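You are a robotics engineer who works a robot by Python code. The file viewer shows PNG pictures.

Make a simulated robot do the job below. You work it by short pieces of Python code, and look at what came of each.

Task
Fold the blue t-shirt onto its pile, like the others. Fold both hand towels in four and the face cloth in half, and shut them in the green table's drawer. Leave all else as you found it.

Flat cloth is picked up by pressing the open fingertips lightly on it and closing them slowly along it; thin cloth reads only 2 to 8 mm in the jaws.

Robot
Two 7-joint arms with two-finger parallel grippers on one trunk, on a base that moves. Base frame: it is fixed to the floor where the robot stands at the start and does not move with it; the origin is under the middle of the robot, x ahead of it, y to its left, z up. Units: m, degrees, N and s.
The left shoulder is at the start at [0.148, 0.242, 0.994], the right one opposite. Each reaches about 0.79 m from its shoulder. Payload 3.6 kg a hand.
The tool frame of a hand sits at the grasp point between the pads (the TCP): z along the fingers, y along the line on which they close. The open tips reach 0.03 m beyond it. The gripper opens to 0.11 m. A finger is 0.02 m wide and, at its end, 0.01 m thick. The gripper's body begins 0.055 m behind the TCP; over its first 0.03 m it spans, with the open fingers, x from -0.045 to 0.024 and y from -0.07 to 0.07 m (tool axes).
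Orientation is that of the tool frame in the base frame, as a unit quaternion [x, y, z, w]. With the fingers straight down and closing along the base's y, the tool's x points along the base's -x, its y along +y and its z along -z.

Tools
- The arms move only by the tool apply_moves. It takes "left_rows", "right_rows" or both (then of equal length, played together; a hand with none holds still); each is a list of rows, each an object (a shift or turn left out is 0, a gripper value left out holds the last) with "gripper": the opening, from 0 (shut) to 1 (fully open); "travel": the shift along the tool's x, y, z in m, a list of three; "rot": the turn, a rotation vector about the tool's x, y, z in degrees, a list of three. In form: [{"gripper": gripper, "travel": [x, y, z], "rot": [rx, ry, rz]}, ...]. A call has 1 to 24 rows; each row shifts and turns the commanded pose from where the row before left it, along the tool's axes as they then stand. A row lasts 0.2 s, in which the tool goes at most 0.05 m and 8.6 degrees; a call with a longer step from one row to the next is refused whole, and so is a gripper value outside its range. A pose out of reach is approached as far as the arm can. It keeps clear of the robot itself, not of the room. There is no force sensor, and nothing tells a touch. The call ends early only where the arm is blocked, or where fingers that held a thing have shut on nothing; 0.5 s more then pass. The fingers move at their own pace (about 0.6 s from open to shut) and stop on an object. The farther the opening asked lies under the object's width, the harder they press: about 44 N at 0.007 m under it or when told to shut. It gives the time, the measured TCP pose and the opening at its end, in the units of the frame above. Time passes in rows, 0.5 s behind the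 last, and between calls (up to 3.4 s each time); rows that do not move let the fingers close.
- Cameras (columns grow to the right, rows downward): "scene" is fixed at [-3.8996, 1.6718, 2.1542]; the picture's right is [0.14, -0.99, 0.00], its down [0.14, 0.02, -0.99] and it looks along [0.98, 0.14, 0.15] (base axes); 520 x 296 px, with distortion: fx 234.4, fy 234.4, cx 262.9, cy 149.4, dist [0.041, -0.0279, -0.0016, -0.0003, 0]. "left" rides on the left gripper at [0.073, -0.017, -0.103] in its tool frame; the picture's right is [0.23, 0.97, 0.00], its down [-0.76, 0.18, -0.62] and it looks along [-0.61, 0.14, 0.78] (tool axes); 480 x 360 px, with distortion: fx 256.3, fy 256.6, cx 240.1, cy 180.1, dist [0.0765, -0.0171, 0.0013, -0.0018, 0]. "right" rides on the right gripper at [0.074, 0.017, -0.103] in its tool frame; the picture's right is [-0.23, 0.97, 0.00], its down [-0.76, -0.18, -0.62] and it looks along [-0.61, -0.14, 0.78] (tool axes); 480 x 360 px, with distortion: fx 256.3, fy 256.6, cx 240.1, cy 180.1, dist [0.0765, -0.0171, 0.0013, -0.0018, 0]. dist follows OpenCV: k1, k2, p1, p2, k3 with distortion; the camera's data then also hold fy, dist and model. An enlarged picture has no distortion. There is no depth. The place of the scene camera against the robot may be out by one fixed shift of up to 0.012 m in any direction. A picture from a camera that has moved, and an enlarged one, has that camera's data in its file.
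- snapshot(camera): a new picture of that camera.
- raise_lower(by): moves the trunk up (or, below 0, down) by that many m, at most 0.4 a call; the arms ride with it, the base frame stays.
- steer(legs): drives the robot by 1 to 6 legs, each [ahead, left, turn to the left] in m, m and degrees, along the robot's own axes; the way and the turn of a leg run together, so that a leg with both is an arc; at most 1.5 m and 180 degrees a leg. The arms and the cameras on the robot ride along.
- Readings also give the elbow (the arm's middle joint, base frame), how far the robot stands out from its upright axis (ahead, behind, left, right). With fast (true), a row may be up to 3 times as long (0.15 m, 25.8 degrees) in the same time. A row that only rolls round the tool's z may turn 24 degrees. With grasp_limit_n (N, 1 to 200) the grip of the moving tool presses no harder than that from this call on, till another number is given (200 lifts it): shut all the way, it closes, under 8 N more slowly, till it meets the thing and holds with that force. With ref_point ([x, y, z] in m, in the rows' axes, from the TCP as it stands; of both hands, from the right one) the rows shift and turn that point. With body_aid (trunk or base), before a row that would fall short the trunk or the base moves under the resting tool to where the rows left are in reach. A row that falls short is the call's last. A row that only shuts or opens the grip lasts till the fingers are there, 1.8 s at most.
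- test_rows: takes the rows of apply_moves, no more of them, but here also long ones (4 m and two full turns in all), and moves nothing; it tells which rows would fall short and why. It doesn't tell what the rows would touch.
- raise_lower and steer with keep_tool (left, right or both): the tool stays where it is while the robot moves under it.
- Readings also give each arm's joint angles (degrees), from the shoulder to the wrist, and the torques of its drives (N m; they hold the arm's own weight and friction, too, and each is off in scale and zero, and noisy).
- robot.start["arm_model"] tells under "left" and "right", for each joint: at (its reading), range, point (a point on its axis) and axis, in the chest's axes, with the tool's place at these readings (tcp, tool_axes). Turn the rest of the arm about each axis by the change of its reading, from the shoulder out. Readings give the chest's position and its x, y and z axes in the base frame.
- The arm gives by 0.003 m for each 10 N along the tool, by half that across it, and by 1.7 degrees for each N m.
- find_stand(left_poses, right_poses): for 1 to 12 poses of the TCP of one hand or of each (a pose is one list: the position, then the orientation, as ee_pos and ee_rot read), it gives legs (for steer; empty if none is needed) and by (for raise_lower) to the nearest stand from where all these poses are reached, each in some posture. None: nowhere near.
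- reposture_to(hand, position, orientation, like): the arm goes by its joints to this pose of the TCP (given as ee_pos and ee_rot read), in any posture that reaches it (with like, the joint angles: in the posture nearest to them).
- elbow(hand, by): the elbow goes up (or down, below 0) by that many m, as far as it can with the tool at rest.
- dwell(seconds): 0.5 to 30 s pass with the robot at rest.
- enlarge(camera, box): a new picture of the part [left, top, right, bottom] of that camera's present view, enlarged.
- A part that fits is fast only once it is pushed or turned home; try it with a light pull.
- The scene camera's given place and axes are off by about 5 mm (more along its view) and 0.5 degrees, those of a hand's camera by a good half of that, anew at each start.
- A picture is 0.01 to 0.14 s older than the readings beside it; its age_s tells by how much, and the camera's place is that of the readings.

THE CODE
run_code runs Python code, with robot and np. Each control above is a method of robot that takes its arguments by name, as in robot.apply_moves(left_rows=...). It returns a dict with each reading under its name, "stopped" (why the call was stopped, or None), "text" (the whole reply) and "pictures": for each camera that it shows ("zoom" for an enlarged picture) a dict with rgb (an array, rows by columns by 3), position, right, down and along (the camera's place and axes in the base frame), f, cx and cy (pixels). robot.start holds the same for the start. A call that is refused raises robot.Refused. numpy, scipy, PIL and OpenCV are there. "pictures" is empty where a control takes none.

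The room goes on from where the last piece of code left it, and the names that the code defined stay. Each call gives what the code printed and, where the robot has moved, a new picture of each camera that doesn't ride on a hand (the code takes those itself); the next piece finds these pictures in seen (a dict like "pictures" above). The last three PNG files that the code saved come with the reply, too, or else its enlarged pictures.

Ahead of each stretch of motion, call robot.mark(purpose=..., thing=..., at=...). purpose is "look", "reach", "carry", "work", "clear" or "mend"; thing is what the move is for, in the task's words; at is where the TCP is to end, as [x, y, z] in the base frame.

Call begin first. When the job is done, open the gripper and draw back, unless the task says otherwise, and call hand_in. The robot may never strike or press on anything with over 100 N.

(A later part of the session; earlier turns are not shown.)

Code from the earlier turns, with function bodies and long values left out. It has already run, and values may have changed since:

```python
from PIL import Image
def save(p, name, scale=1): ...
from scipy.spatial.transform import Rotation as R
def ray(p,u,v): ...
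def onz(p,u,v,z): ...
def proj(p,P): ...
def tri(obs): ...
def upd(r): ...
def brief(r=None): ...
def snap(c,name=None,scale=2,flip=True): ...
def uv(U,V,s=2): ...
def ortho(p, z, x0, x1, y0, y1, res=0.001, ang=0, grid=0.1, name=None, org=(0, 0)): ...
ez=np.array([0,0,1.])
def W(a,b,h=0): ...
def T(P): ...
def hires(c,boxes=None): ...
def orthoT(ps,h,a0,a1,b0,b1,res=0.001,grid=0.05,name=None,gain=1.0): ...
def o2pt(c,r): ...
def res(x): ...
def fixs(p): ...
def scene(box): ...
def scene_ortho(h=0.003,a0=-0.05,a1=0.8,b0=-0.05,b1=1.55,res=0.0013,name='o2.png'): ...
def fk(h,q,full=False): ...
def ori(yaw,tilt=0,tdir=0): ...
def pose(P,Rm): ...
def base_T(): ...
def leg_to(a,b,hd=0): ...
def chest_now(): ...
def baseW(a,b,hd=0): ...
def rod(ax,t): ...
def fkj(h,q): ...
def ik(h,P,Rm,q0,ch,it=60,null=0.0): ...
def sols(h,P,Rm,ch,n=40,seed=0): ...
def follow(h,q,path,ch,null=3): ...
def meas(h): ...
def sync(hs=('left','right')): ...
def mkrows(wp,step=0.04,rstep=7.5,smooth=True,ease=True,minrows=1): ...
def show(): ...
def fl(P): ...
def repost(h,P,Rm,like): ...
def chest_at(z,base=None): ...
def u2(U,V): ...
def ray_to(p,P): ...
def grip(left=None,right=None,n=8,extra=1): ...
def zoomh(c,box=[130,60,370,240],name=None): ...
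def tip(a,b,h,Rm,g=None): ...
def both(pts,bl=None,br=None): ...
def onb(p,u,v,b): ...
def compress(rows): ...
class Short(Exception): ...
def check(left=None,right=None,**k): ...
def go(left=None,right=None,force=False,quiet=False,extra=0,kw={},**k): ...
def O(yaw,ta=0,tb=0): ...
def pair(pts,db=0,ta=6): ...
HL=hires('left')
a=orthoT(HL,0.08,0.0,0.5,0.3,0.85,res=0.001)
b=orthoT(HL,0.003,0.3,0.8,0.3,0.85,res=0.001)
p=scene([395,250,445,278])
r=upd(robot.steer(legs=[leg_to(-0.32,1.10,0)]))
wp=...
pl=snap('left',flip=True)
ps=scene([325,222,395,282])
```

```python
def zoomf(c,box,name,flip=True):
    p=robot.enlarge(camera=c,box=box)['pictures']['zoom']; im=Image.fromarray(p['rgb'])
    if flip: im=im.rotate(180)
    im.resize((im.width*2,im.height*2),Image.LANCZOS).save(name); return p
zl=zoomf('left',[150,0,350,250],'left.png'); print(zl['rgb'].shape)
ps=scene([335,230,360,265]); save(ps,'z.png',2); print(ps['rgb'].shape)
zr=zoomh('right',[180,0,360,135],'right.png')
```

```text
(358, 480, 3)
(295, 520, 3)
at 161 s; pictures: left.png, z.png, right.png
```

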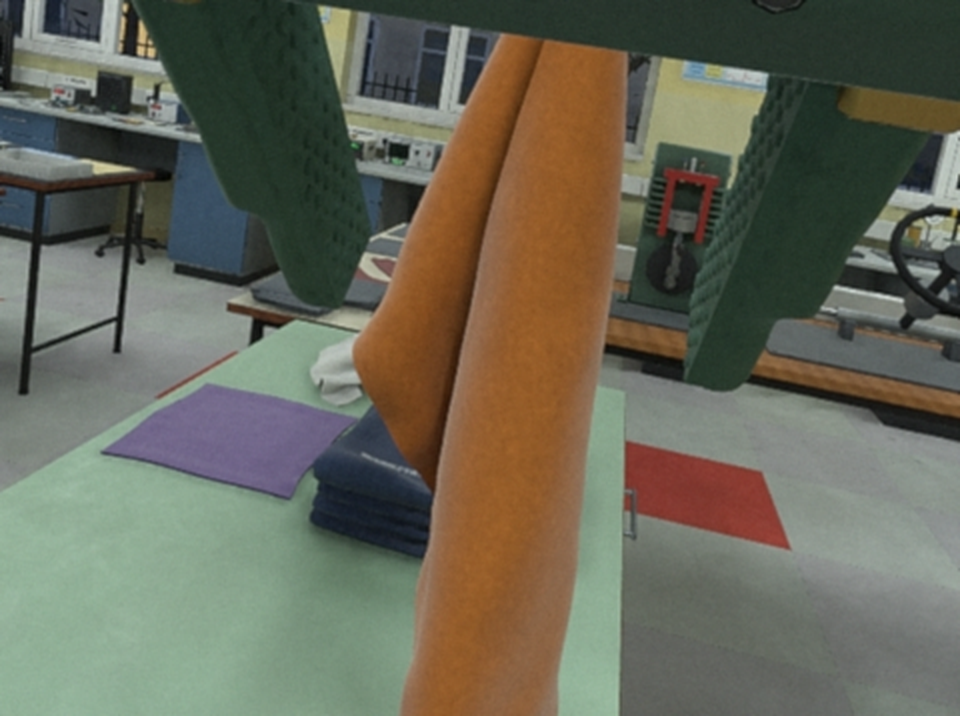

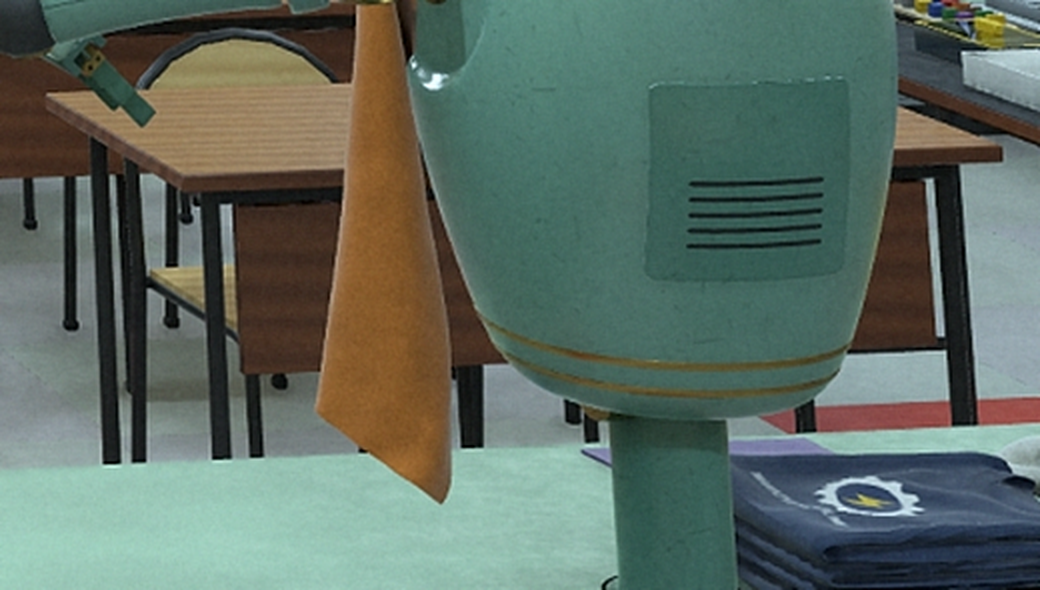

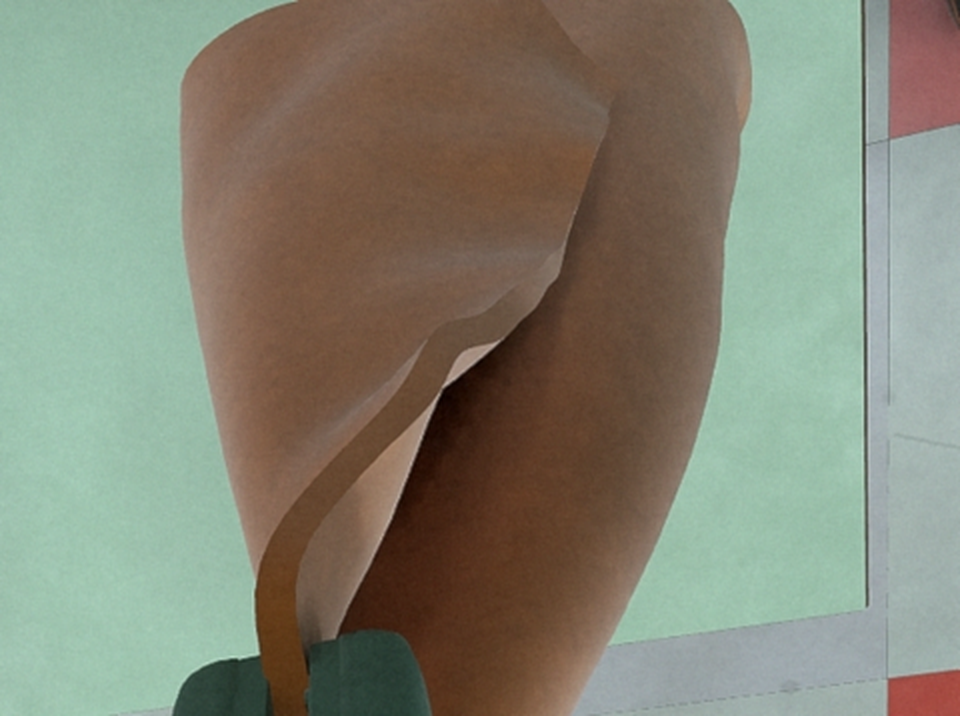

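```python
wp=dict(left=[tip(0.14,1.40,0.38,O(-97,0,-50),0.6)],right=[tip(0.10,1.10,0.83,O(90,15))])
go(**wp,step=0.03)
pl=snap('left',flip=True)
zl=zoomf('left',[120,0,380,220],'left2.png')
ps=scene([330,225,375,262]); save(ps,'z.png',2)
```

```text
left: T=[0.1403 1.4227 0.399 ] cmd-meas=[-0.2747  0.3229  0.2836] mm, rot err 0.2 w=0.0658 q=[46.1, 49.3, -57.1, 60.4, -87.2, 90.2, 47.6] tq=[17.3, 5.56, 6.4, 3.12]
 right: T=[0.0923 1.0996 0.8589] cmd-meas=[-0.0152  0.4329  0.0778] mm, rot err 0.3 w=0.0027 q=[123.2, 8.5, -79.6, 76.1, -126.1, 135.8, 110.5] tq=[12.38, 3.11, 8.4, -2.17]
 t 166.1 base [-0.3234  1.1087  0.3   ] chest 1.5306
pic 38 left [0.2765 1.3683 1.1855]
at 167 s; pictures: scene, left.png, left2.png, z.png
```

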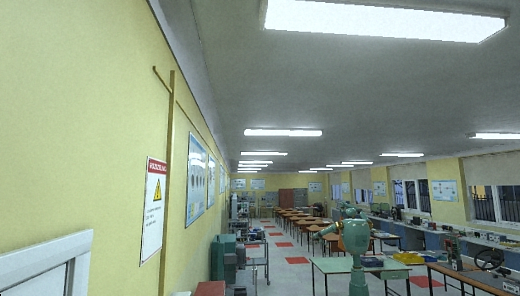

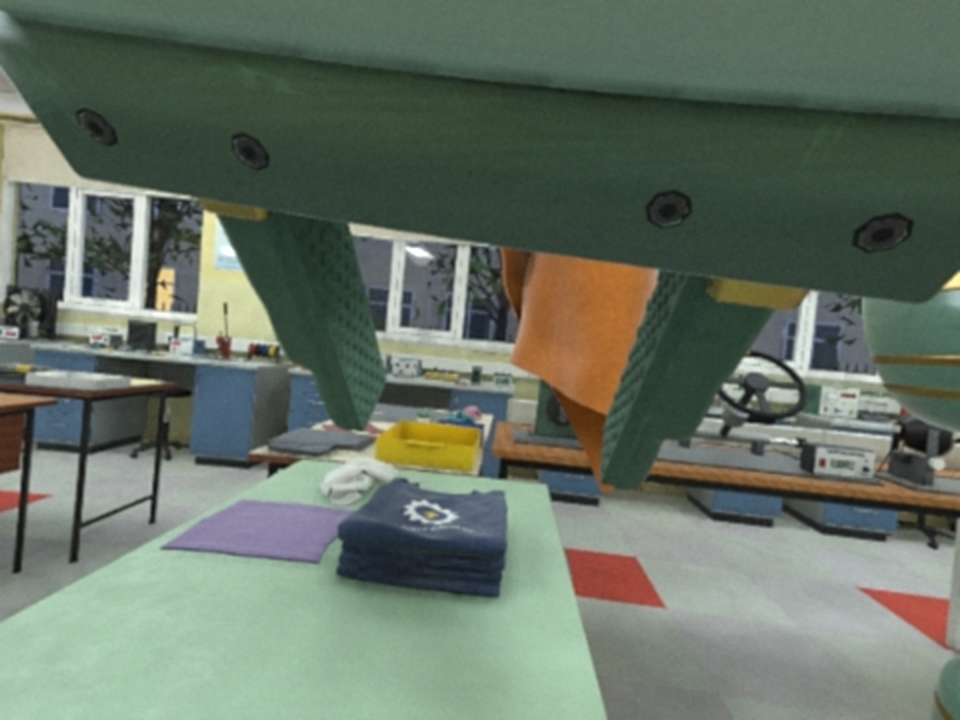

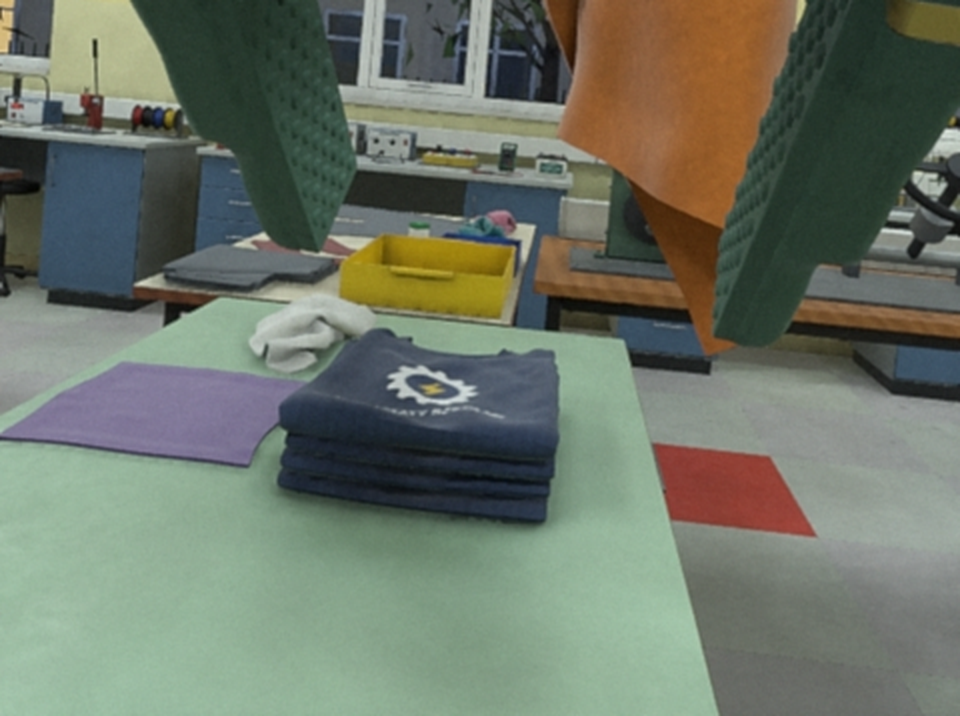

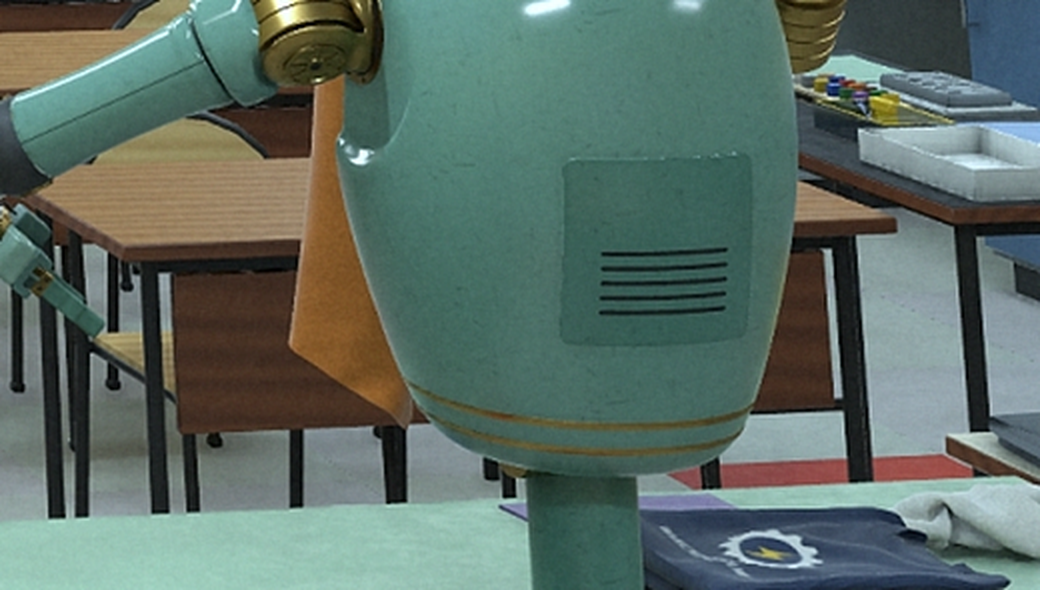

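```python
def uf(U,V,p): H,Wd=p['rgb'].shape[:2]; return (Wd-U/2-0.75,H-V/2-0.75)
X,e=tri([(zl,*uf(559,137,zl)),(ps,*u2(290,345))]); print(T(X),e)
X,e=tri([(zl,*uf(708,354,zl)),(ps,*u2(405,426))]); print('lowest',T(X),e)
zl2=zoomf('left',[165,130,265,235],'left2.png')
ps2=scene([338,238,358,252]); save(ps2,'z.png',2)
```

```text
[0.1287 1.1947 0.3743] [0.024291076252104398, 0.024291076252104787]
lowest [0.0497 1.1074 0.2883] [0.0023508836654389047, 0.0023508836654388974]
at 169 s; pictures: left2.png, z.png
```

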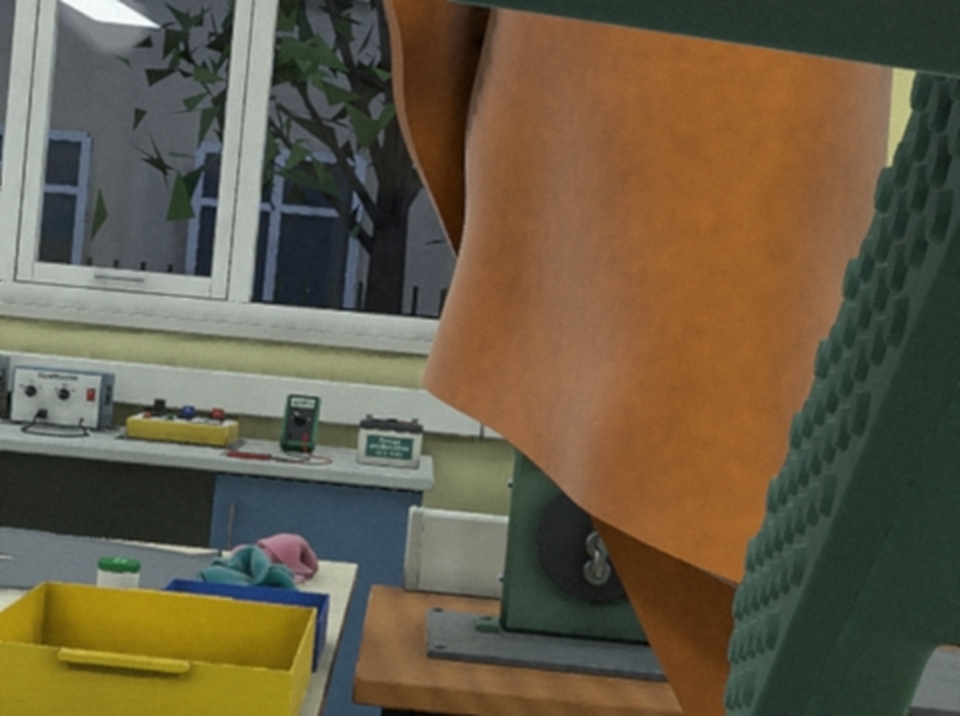

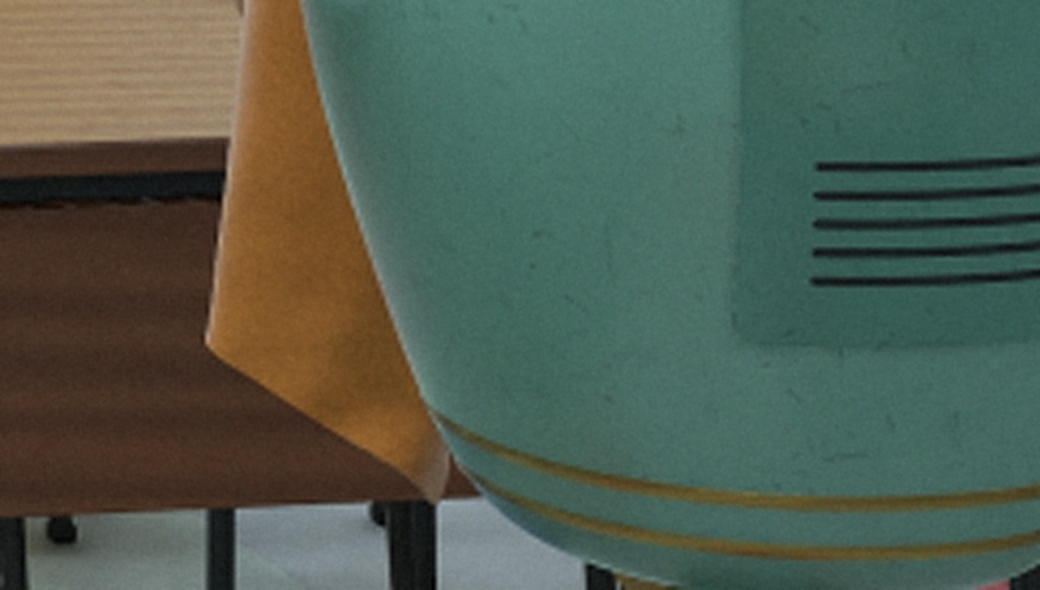

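```python
wp=dict(right=[tip(0.10,1.11,0.83,O(150,12)),tip(0.10,1.13,0.83,O(205,10))])
print(check(**wp,rstep=6))
go(**wp,rstep=6)
```

```text
every row is in reach
 left: T=[0.1402 1.4228 0.3992] cmd-meas=[-0.2022  0.2014  0.0836] mm, rot err 0.2 w=0.0658 q=[46.1, 49.3, -57.1, 60.6, -87.2, 90.2, 47.7] tq=[17.77, 5.08, 6.1, 2.92]
 right: T=[0.0946 1.1291 0.8599] cmd-meas=[ 0.2242  0.8985 -0.3558] mm, rot err 0.4 w=0.0027 q=[129.9, 2.2, -91.2, 65.4, -107.8, 127.0, -4.1] tq=[13.16, 4.11, 7.01, -3.19]
 t 174.1 base [-0.3234  1.1087  0.3   ] chest 1.5305
at 174 s; pictures: scene
```

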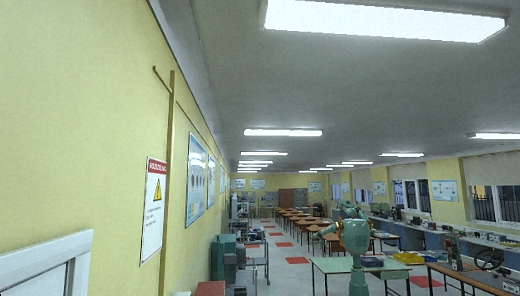

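```python
zl=zoomf('left',[140,100,320,235],'left2.png')
ps=scene([332,232,362,253]); save(ps,'z.png',2)
pr=snap('right',flip=False)
```

```text
pic 39 right [0.3925 0.978  1.752 ]
at 176 s; pictures: left2.png, z.png, right.png
```

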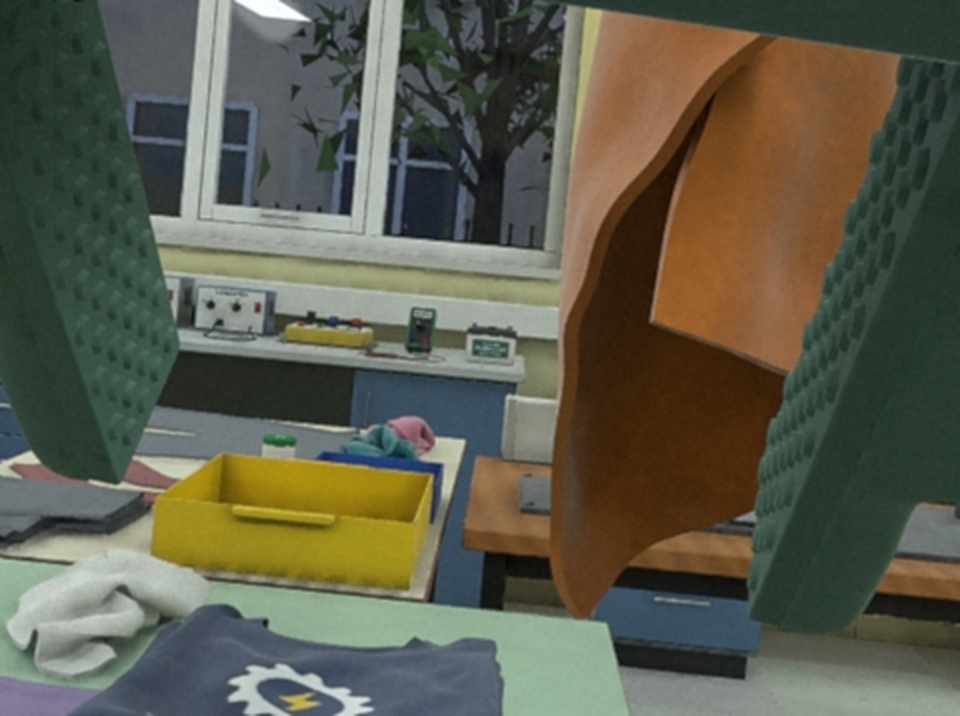

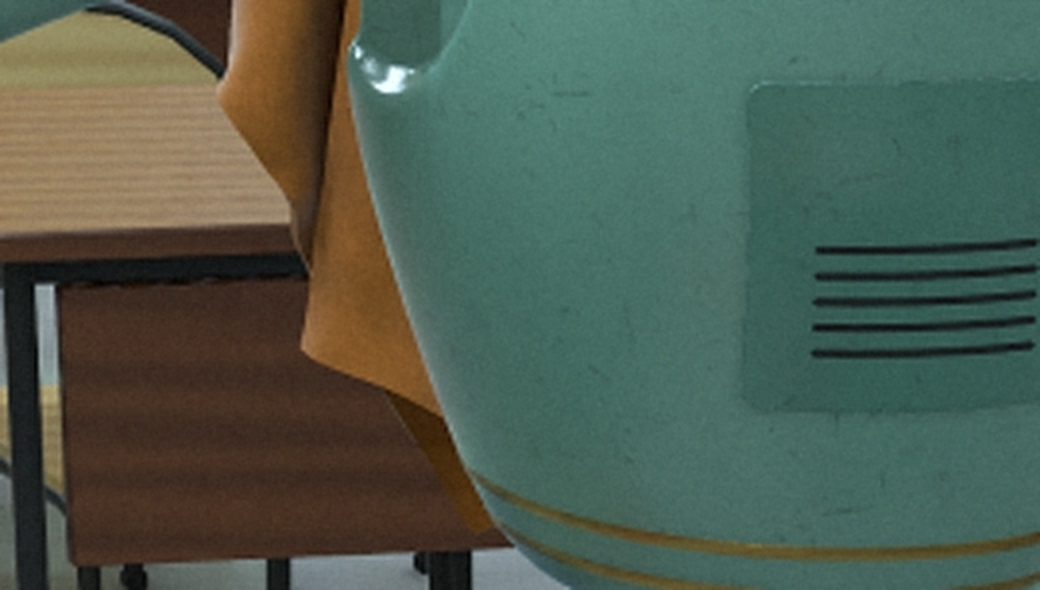

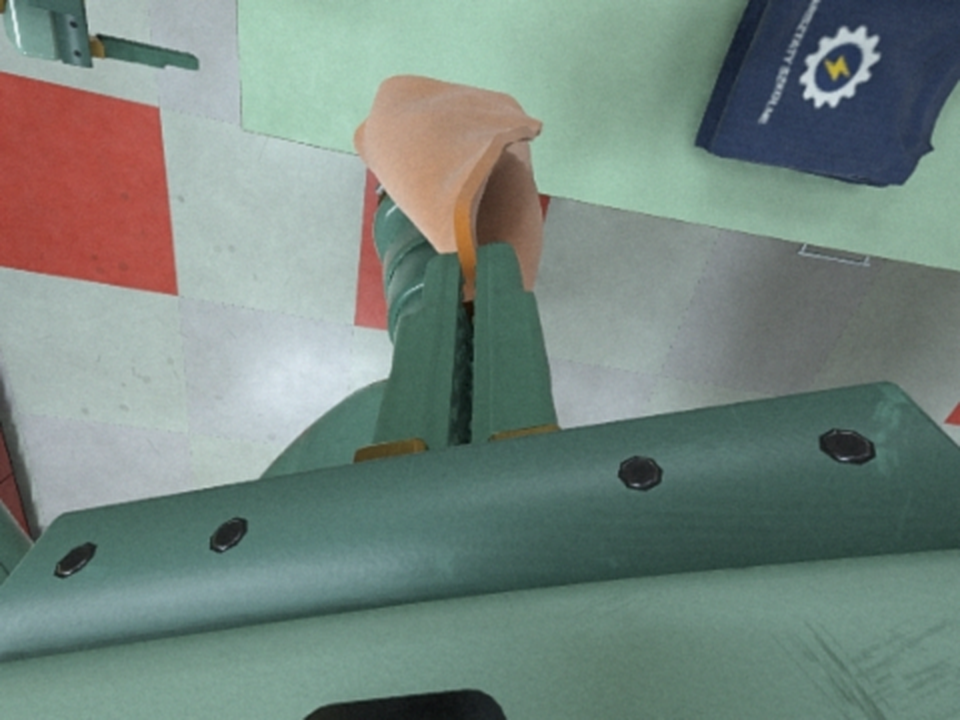

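```python
X,e=tri([(zl,*uf(652,320,zl)),(ps,*u2(302,349))]); print('corner',T(X),e); C2=T(X)
def on_edge(o1,p2,poly):
    best=None
    for (x0,y0),(x1,y1) in zip(poly[:-1],poly[1:]):
        for t in np.linspace(0,1,40):
            X,e=tri([o1,(p2,*u2(x0+(x1-x0)*t,y0+(y1-y0)*t))])
            if best is None or e[0]<best[1]: best=(T(X),e[0])
    return best
for px in[(700,338),(750,360),(785,376)]: print(on_edge((zl,*uf(*px,zl)),ps,[(302,349),(385,388),(440,415),(480,440)]))
for px in[(658,270),(672,200)]: print('long edge',on_edge((zl,*uf(*px,zl)),ps,[(302,349),(311,270),(325,150)]))
X,e=tri([(zl,*uf(583,618,zl)),(ps,*u2(480,532))]); print('lowest',T(X),e)
```

```text
corner [0.0947 1.1834 0.3938] [0.0018258105839338565, 0.0018258105839341686]
(array([0.0821, 1.1824, 0.3919]), 0.00011438455872616242)
(array([0.0662, 1.169 , 0.3863]), 1.4070040890572257e-06)
(array([0.0544, 1.159 , 0.3821]), 1.0105900657433981e-05)
long edge (array([0.0944, 1.1803, 0.409 ]), 6.135875302314418e-05)
long edge (array([0.092 , 1.178 , 0.4279]), 6.040254546782262e-05)
lowest [0.0992 1.0773 0.2856] [0.0019327225105900629, 0.0019327225105903267]
at 176 s; pictures: none, as the robot has not moved
```

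```python
def OH(az,down=0):
    """left hand: fingers point toward the towel from azimuth az (0=+a, 90=+b), pitched down; camera underneath"""
    return R.from_rotvec(ez*np.radians(az-90))*O(-90,0,-(90-down))
wp=dict(right=[tip(0.10,1.14,0.83,O(232,10)),tip(0.10,1.15,0.83,O(260,10))],left=[tip(0.10,1.34,0.40,OH(84,22),0.5),tip(0.07,1.27,0.41,OH(84,5),0.45)])
go(**wp,rstep=5,step=0.025)
```

```text
left: T=[0.0734 1.2994 0.4125] cmd-meas=[-0.2707  0.3237  0.1147] mm, rot err 0.3 w=0.0498 q=[30.1, 41.7, -49.5, 67.6, -65.6, 93.6, 42.0] tq=[15.69, 4.35, 5.35, 4.64]
 right: T=[0.0944 1.1489 0.8599] cmd-meas=[ 0.3615  1.0586 -0.3558] mm, rot err 0.3 w=0.0027 q=[132.2, -2.1, -95.4, 60.8, -102.5, 124.3, -59.1] tq=[12.42, 5.08, 6.87, -3.31]
 t 182.1 base [-0.3234  1.1088  0.3   ] chest 1.5305
at 182 s; pictures: scene
```

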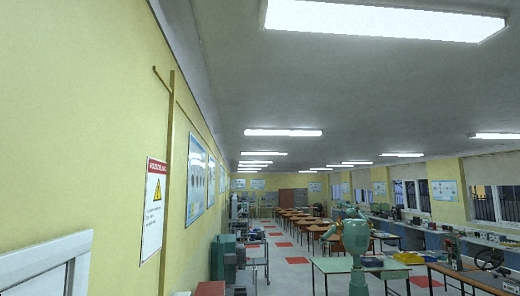

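```python
zl=zoomf('left',[110,20,370,215],'left2.png')
ps=scene([332,232,362,253]); save(ps,'z.png',2)
```

```text
at 183 s; pictures: left2.png, z.png
```

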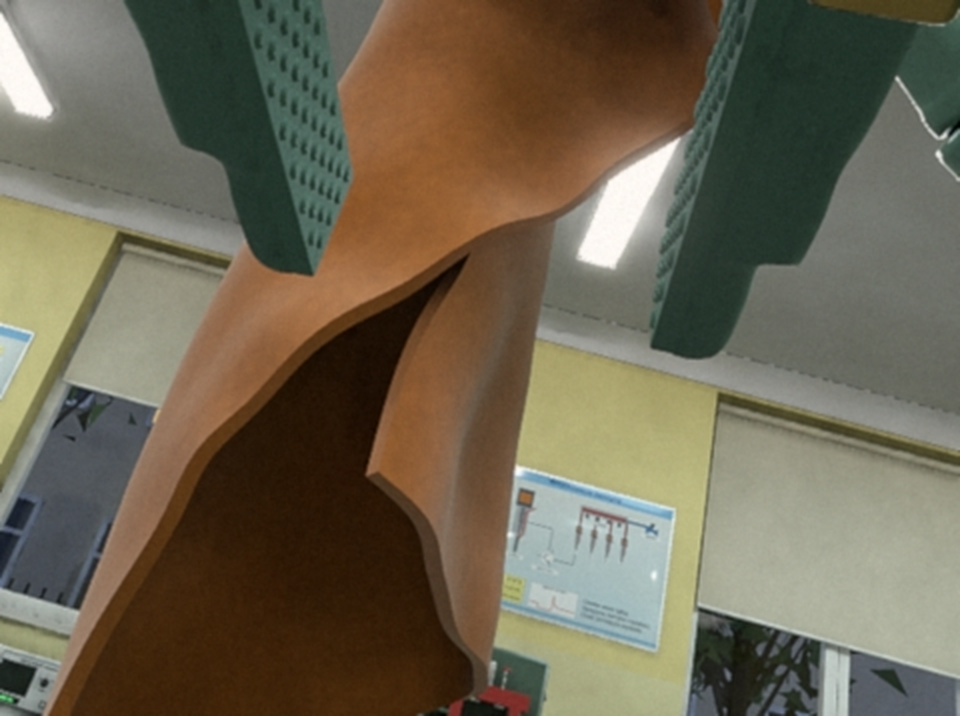

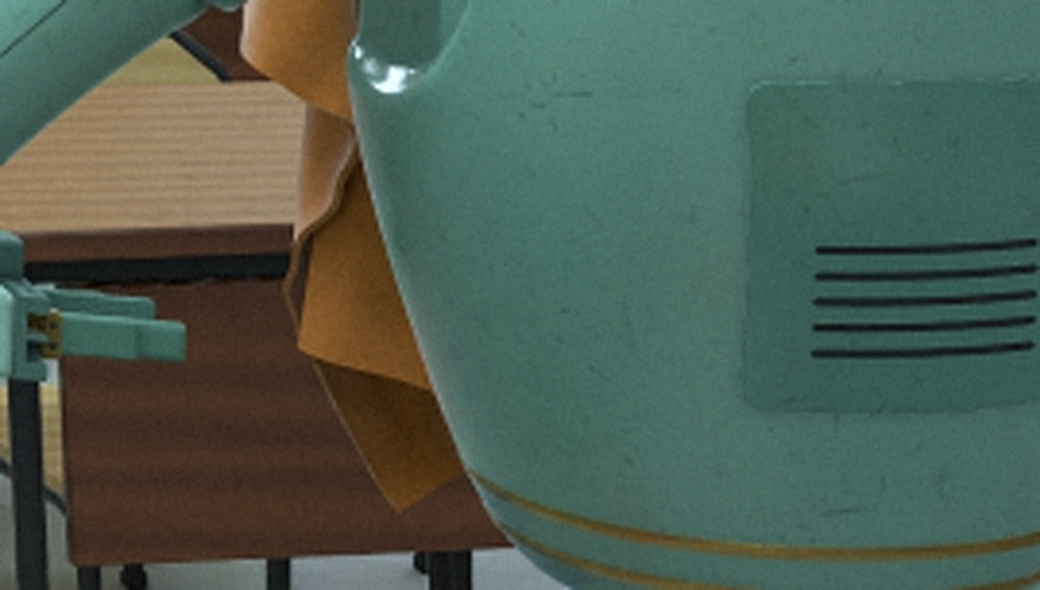

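```python
X,e=tri([(zl,*uf(370,474,zl)),(ps,*u2(298,347))]); print('corner',T(X),e); C2=T(X)
for px in[(410,505),(430,545),(442,610)]: print('bottom edge',on_edge((zl,*uf(*px,zl)),ps,[(298,347),(360,365),(430,387)]))
for px in[(382,410),(405,345)]: print('long edge',on_edge((zl,*uf(*px,zl)),ps,[(298,347),(305,290),(315,240)]))
for px in[(200,460),(300,355),(140,575)]: print('other hem',on_edge((zl,*uf(*px,zl)),ps,[(355,145),(335,195),(300,235),(286,285),(297,335),(330,390)]))
```

```text
corner [0.0843 1.19   0.3951] [0.0006282650211446474, 0.0006282650211448225]
bottom edge (array([0.0743, 1.1773, 0.3929]), 7.06231831253667e-05)
bottom edge (array([0.0677, 1.16  , 0.3884]), 1.9591251965859875e-05)
bottom edge (array([0.0607, 1.1285, 0.3788]), 4.533227861332664e-05)
long edge (array([0.0857, 1.187 , 0.4094]), 6.412968453990704e-05)
long edge (array([0.085 , 1.1839, 0.4267]), 3.156097962150426e-05)
other hem (array([0.1249, 1.1724, 0.3915]), 5.635628808087138e-05)
other hem (array([0.1085, 1.1839, 0.4179]), 0.00013131963696919326)
other hem (array([0.1326, 1.1556, 0.3665]), 0.00016608864836452022)
at 183 s; pictures: none, as the robot has not moved
```

```python
robot.mark(purpose='reach',thing='orange hand towel',at=fl(W(0.08,1.187,0.41)))
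oh=OH(73,3)
go(left=[tip(0.091,1.225,0.410,oh,0.35),tip(0.071,1.158,0.407,oh,0.35)],step=0.018)
zl=zoomf('left',[110,20,370,215],'left2.png')
ps=scene([332,232,362,253]); save(ps,'z.png',2)
```

```text
left: T=[0.08  1.186 0.408] cmd-meas=[-0.2237  0.6318  0.5701] mm, rot err 0.1 w=0.0378 q=[38.3, 25.7, -57.0, 58.0, -71.3, 97.0, 41.2] tq=[17.53, 1.19, 4.94, 5.47]
 right: T=[0.0946 1.1489 0.8599] cmd-meas=[ 0.1676  1.1077 -0.3558] mm, rot err 0.2 w=0.0027 q=[132.2, -2.1, -95.4, 60.8, -102.5, 124.3, -59.0] tq=[13.16, 5.27, 6.67, -3.42]
 t 185.2 base [-0.3234  1.1087  0.3   ] chest 1.5305
at 186 s; pictures: scene, left2.png, z.png
```

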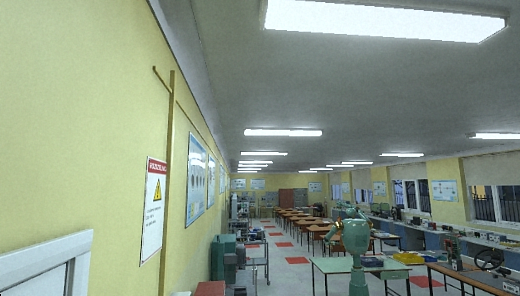

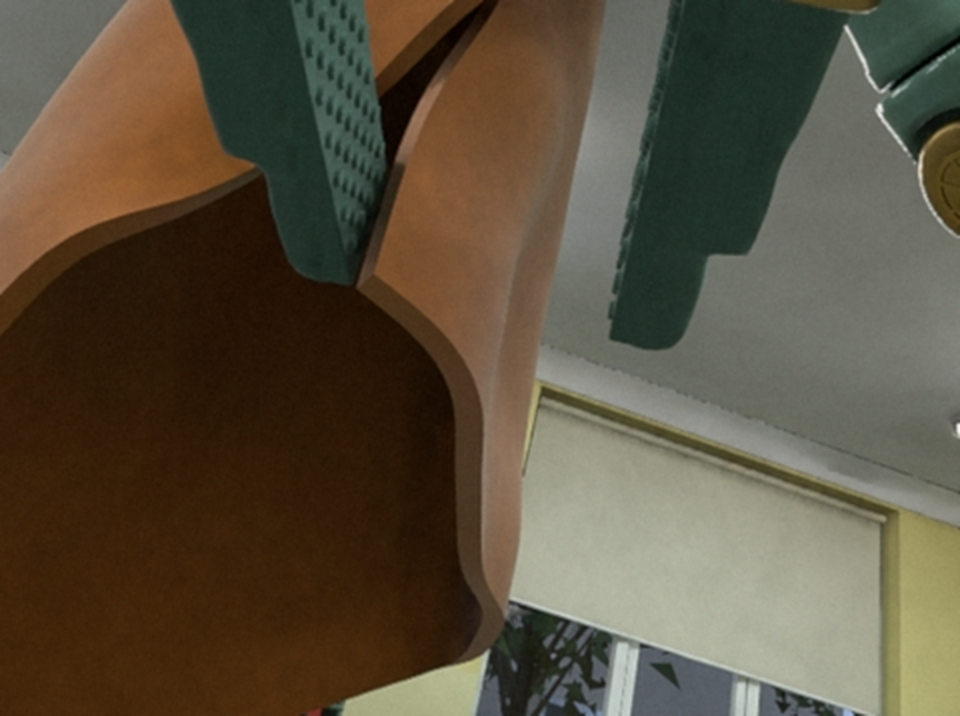

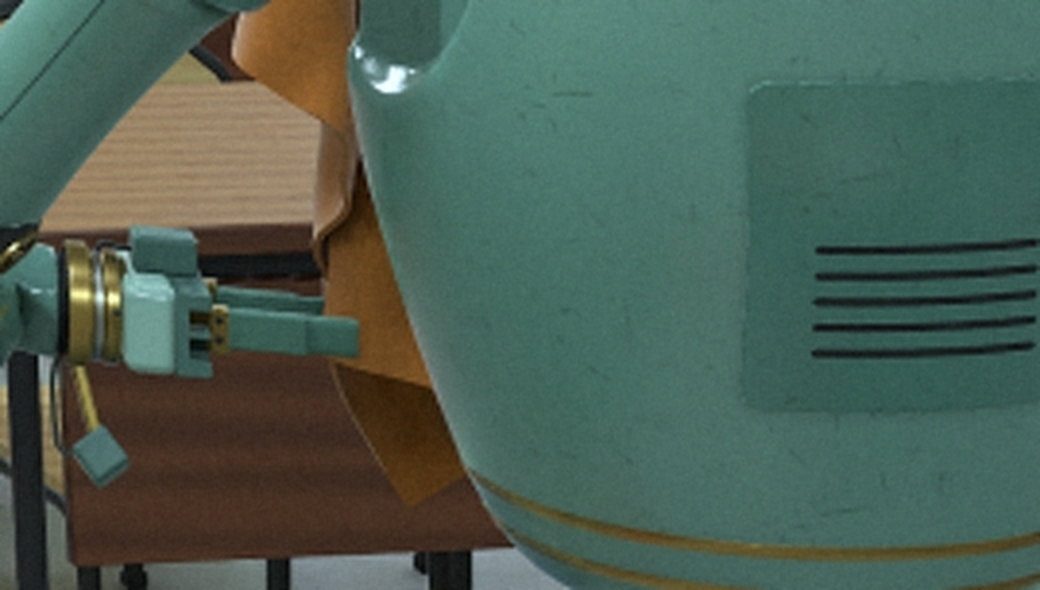

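```python
go(left=[tip(0.068,1.157,0.405,oh,0.16),tip(0.060,1.138,0.404,oh,0.16)],step=0.006)
zl=zoomf('left',[110,20,370,215],'left2.png')
ps=scene([332,232,362,253]); save(ps,'z.png',2)
```

```text
left: T=[0.0686 1.1661 0.4057] cmd-meas=[ 0.1112  0.5602 -0.1299] mm, rot err 0.1 w=0.0178 q=[36.4, 25.0, -56.7, 61.7, -71.1, 92.7, 44.3] tq=[17.18, 1.23, 5.17, 5.67]
 right: T=[0.0947 1.1489 0.8599] cmd-meas=[ 0.0707  1.1322 -0.3558] mm, rot err 0.2 w=0.0027 q=[132.2, -2.1, -95.4, 60.8, -102.5, 124.3, -59.0] tq=[12.99, 5.0, 6.26, -3.24]
 t 190.0 base [-0.3234  1.1087  0.3   ] chest 1.5305
at 191 s; pictures: scene, left2.png, z.png
```

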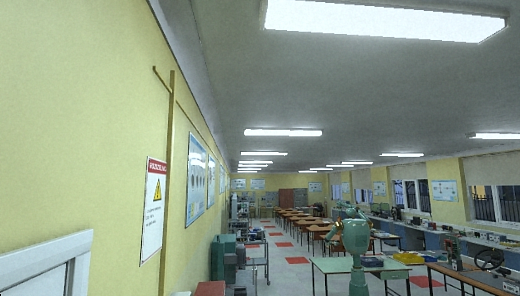

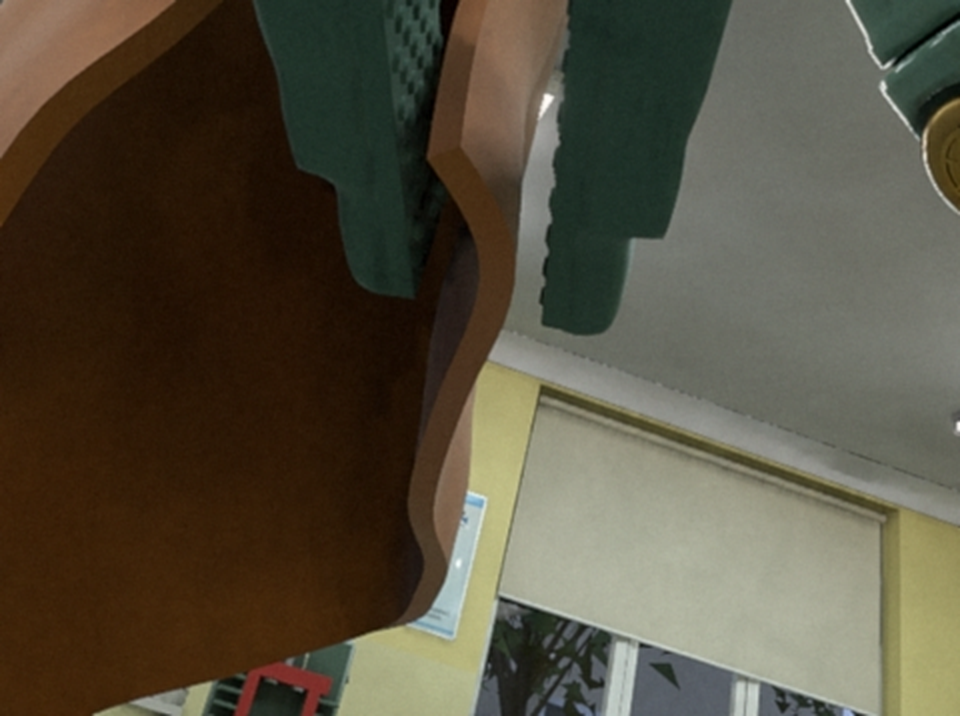

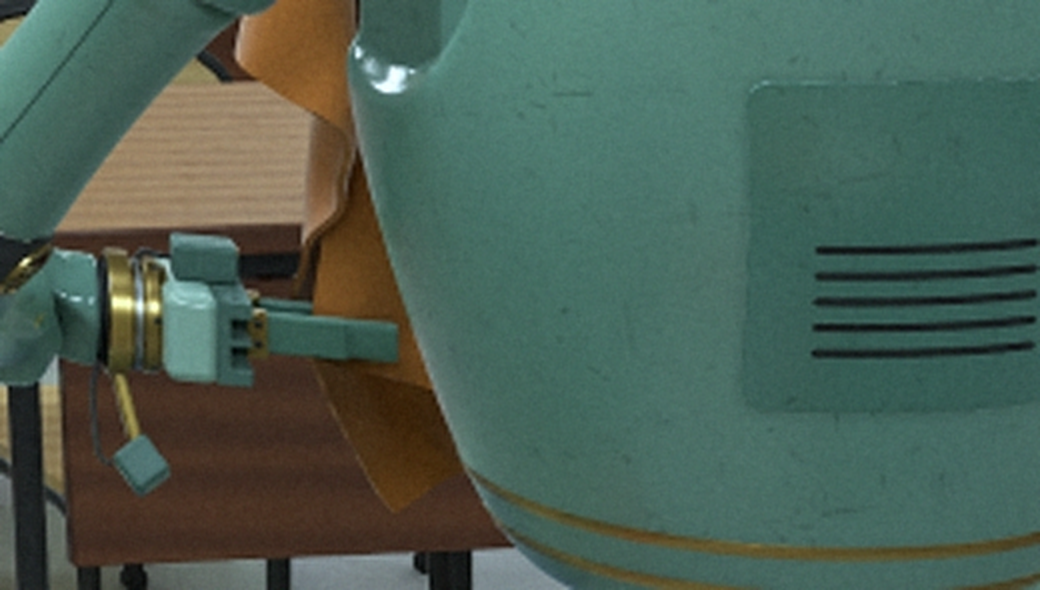

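```python
grip(left=0,n=1,extra=1)
robot.mark(purpose='work',thing='orange hand towel',at=fl(W(0.03,1.32,0.73)))
wp=dict(left=[tip(0.045,1.20,0.47,OH(80,20)),tip(0.04,1.28,0.58,OH(86,55)),tip(0.03,1.32,0.70,O(-90,10))],
        right=[tip(0.09,1.10,0.82,O(205,10)),tip(0.06,1.0,0.77,O(148,10)),tip(0.03,0.90,0.70,O(90,10))])
go(**wp,step=0.03)
pl=snap('left',flip=False);pr=snap('right',flip=False)
ps=scene([322,218,382,258]); save(ps,'z.png',2)
```

```text
left: T=[0.0691 1.1664 0.4053] cmd-meas=[-0.3747  0.2705  0.2701] mm, rot err 0.1 w=0.003 q=[36.5, 24.9, -56.7, 61.4, -71.1, 92.9, 44.1] tq=[17.68, 0.64, 4.79, 5.43]
 right: T=[0.0946 1.149  0.8599] cmd-meas=[ 0.1431  1.0108 -0.3558] mm, rot err 0.2 w=0.0027 q=[132.2, -2.1, -95.4, 60.8, -102.5, 124.3, -59.0] tq=[12.79, 4.98, 6.46, -3.44]
 t 192.9 base [-0.3234  1.1087  0.3   ] chest 1.5305
 left: T=[0.0242 1.319  0.7294] cmd-meas=[0.5992 1.0338 0.1442] mm, rot err 0.2 w=0.003 q=[104.1, 51.0, -72.0, 122.5, -126.5, 135.1, 113.2] tq=[15.57, -1.9, 6.27, -3.78]
 right: T=[0.0243 0.8991 0.7296] cmd-meas=[ 0.4895  0.8892 -0.0558] mm, rot err 0.2 w=0.0027 q=[106.3, 51.2, -74.6, 122.9, -123.9, 132.3, 116.0] tq=[11.13, 0.07, 7.8, -2.05]
 t 198.2 base [-0.3234  1.1087  0.3   ] chest 1.5304
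pic 40 left [0.1766 1.1806 1.6062]
pic 41 right [0.3163 0.6298 1.6056]
at 199 s; pictures: scene, left.png, right.png, z.png
```

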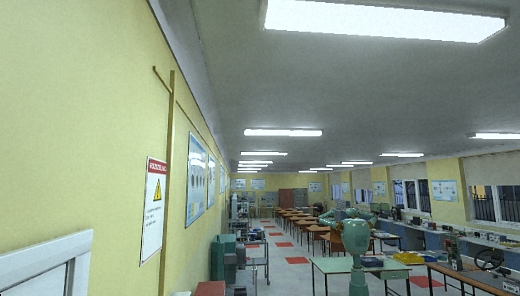

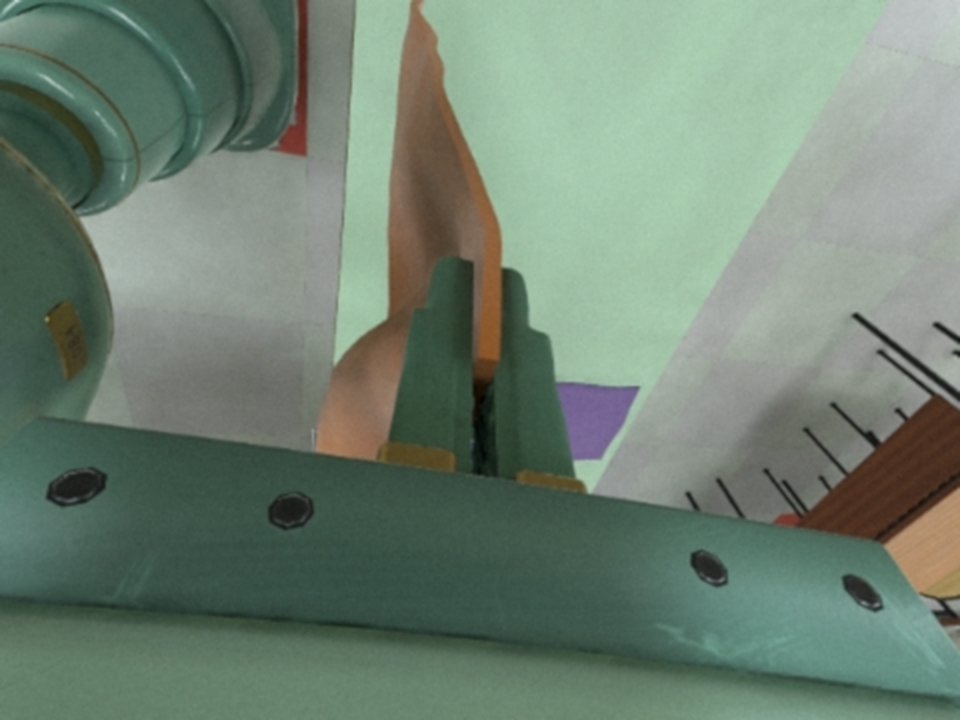

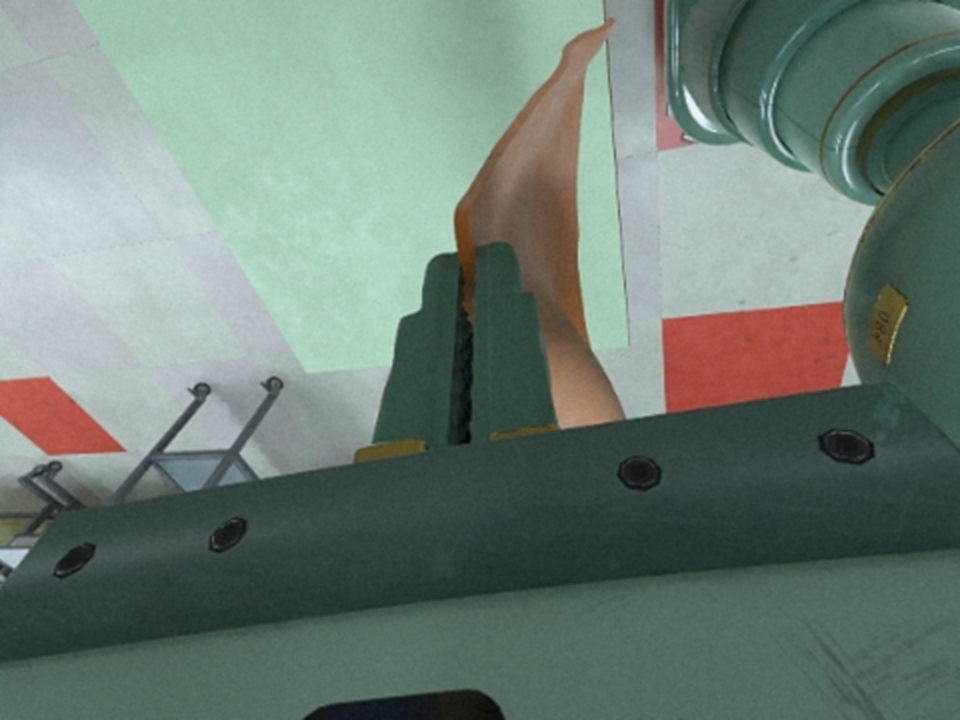

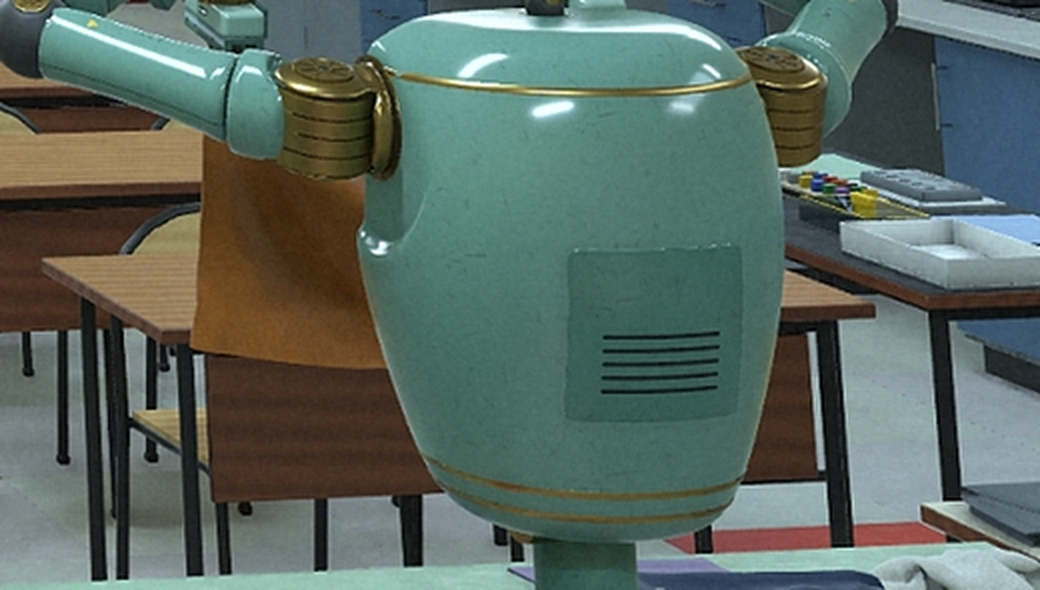

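```python
X,e=tri([(pl,*u2(417,0)),(ps,*u2(191,351))]); print('bottom left',T(X),e)
r=upd(robot.raise_lower(by=-0.36)); print(r['stopped']); sync()
go(left=[tip(0.05,1.335,0.32,O(-90,10))],right=[tip(0.05,0.885,0.316,O(90,10))],step=0.012)
pl=snap('left',flip=False);pr=snap('right',flip=False)
ps=scene([322,240,382,280]); save(ps,'z.png',2)
```

```text
bottom left [0.0265 1.3656 0.4554] [0.00851780220243408, 0.008517802202434404]
None
 left: T=[0.0451 1.335  0.3492] cmd-meas=[-0.2806 -0.0353  0.3442] mm, rot err 0.4 w=0.003 q=[108.4, 56.7, -66.9, 132.1, -126.0, 135.7, 116.6] tq=[14.52, -1.08, 6.22, -3.12]
 right: T=[0.0446 0.8847 0.3448] cmd-meas=[0.2062 0.3053 0.7442] mm, rot err 0.1 w=0.0027 q=[108.6, 56.5, -67.8, 132.8, -125.3, 134.6, 118.6] tq=[9.19, -0.05, 7.28, -2.07]
 t 206.8 base [-0.3234  1.1088  0.3   ] chest 1.1715
pic 42 left [0.1916 1.2011 1.2254]
pic 43 right [0.3393 0.6211 1.2205]
at 208 s; pictures: scene, left.png, right.png, z.png
```

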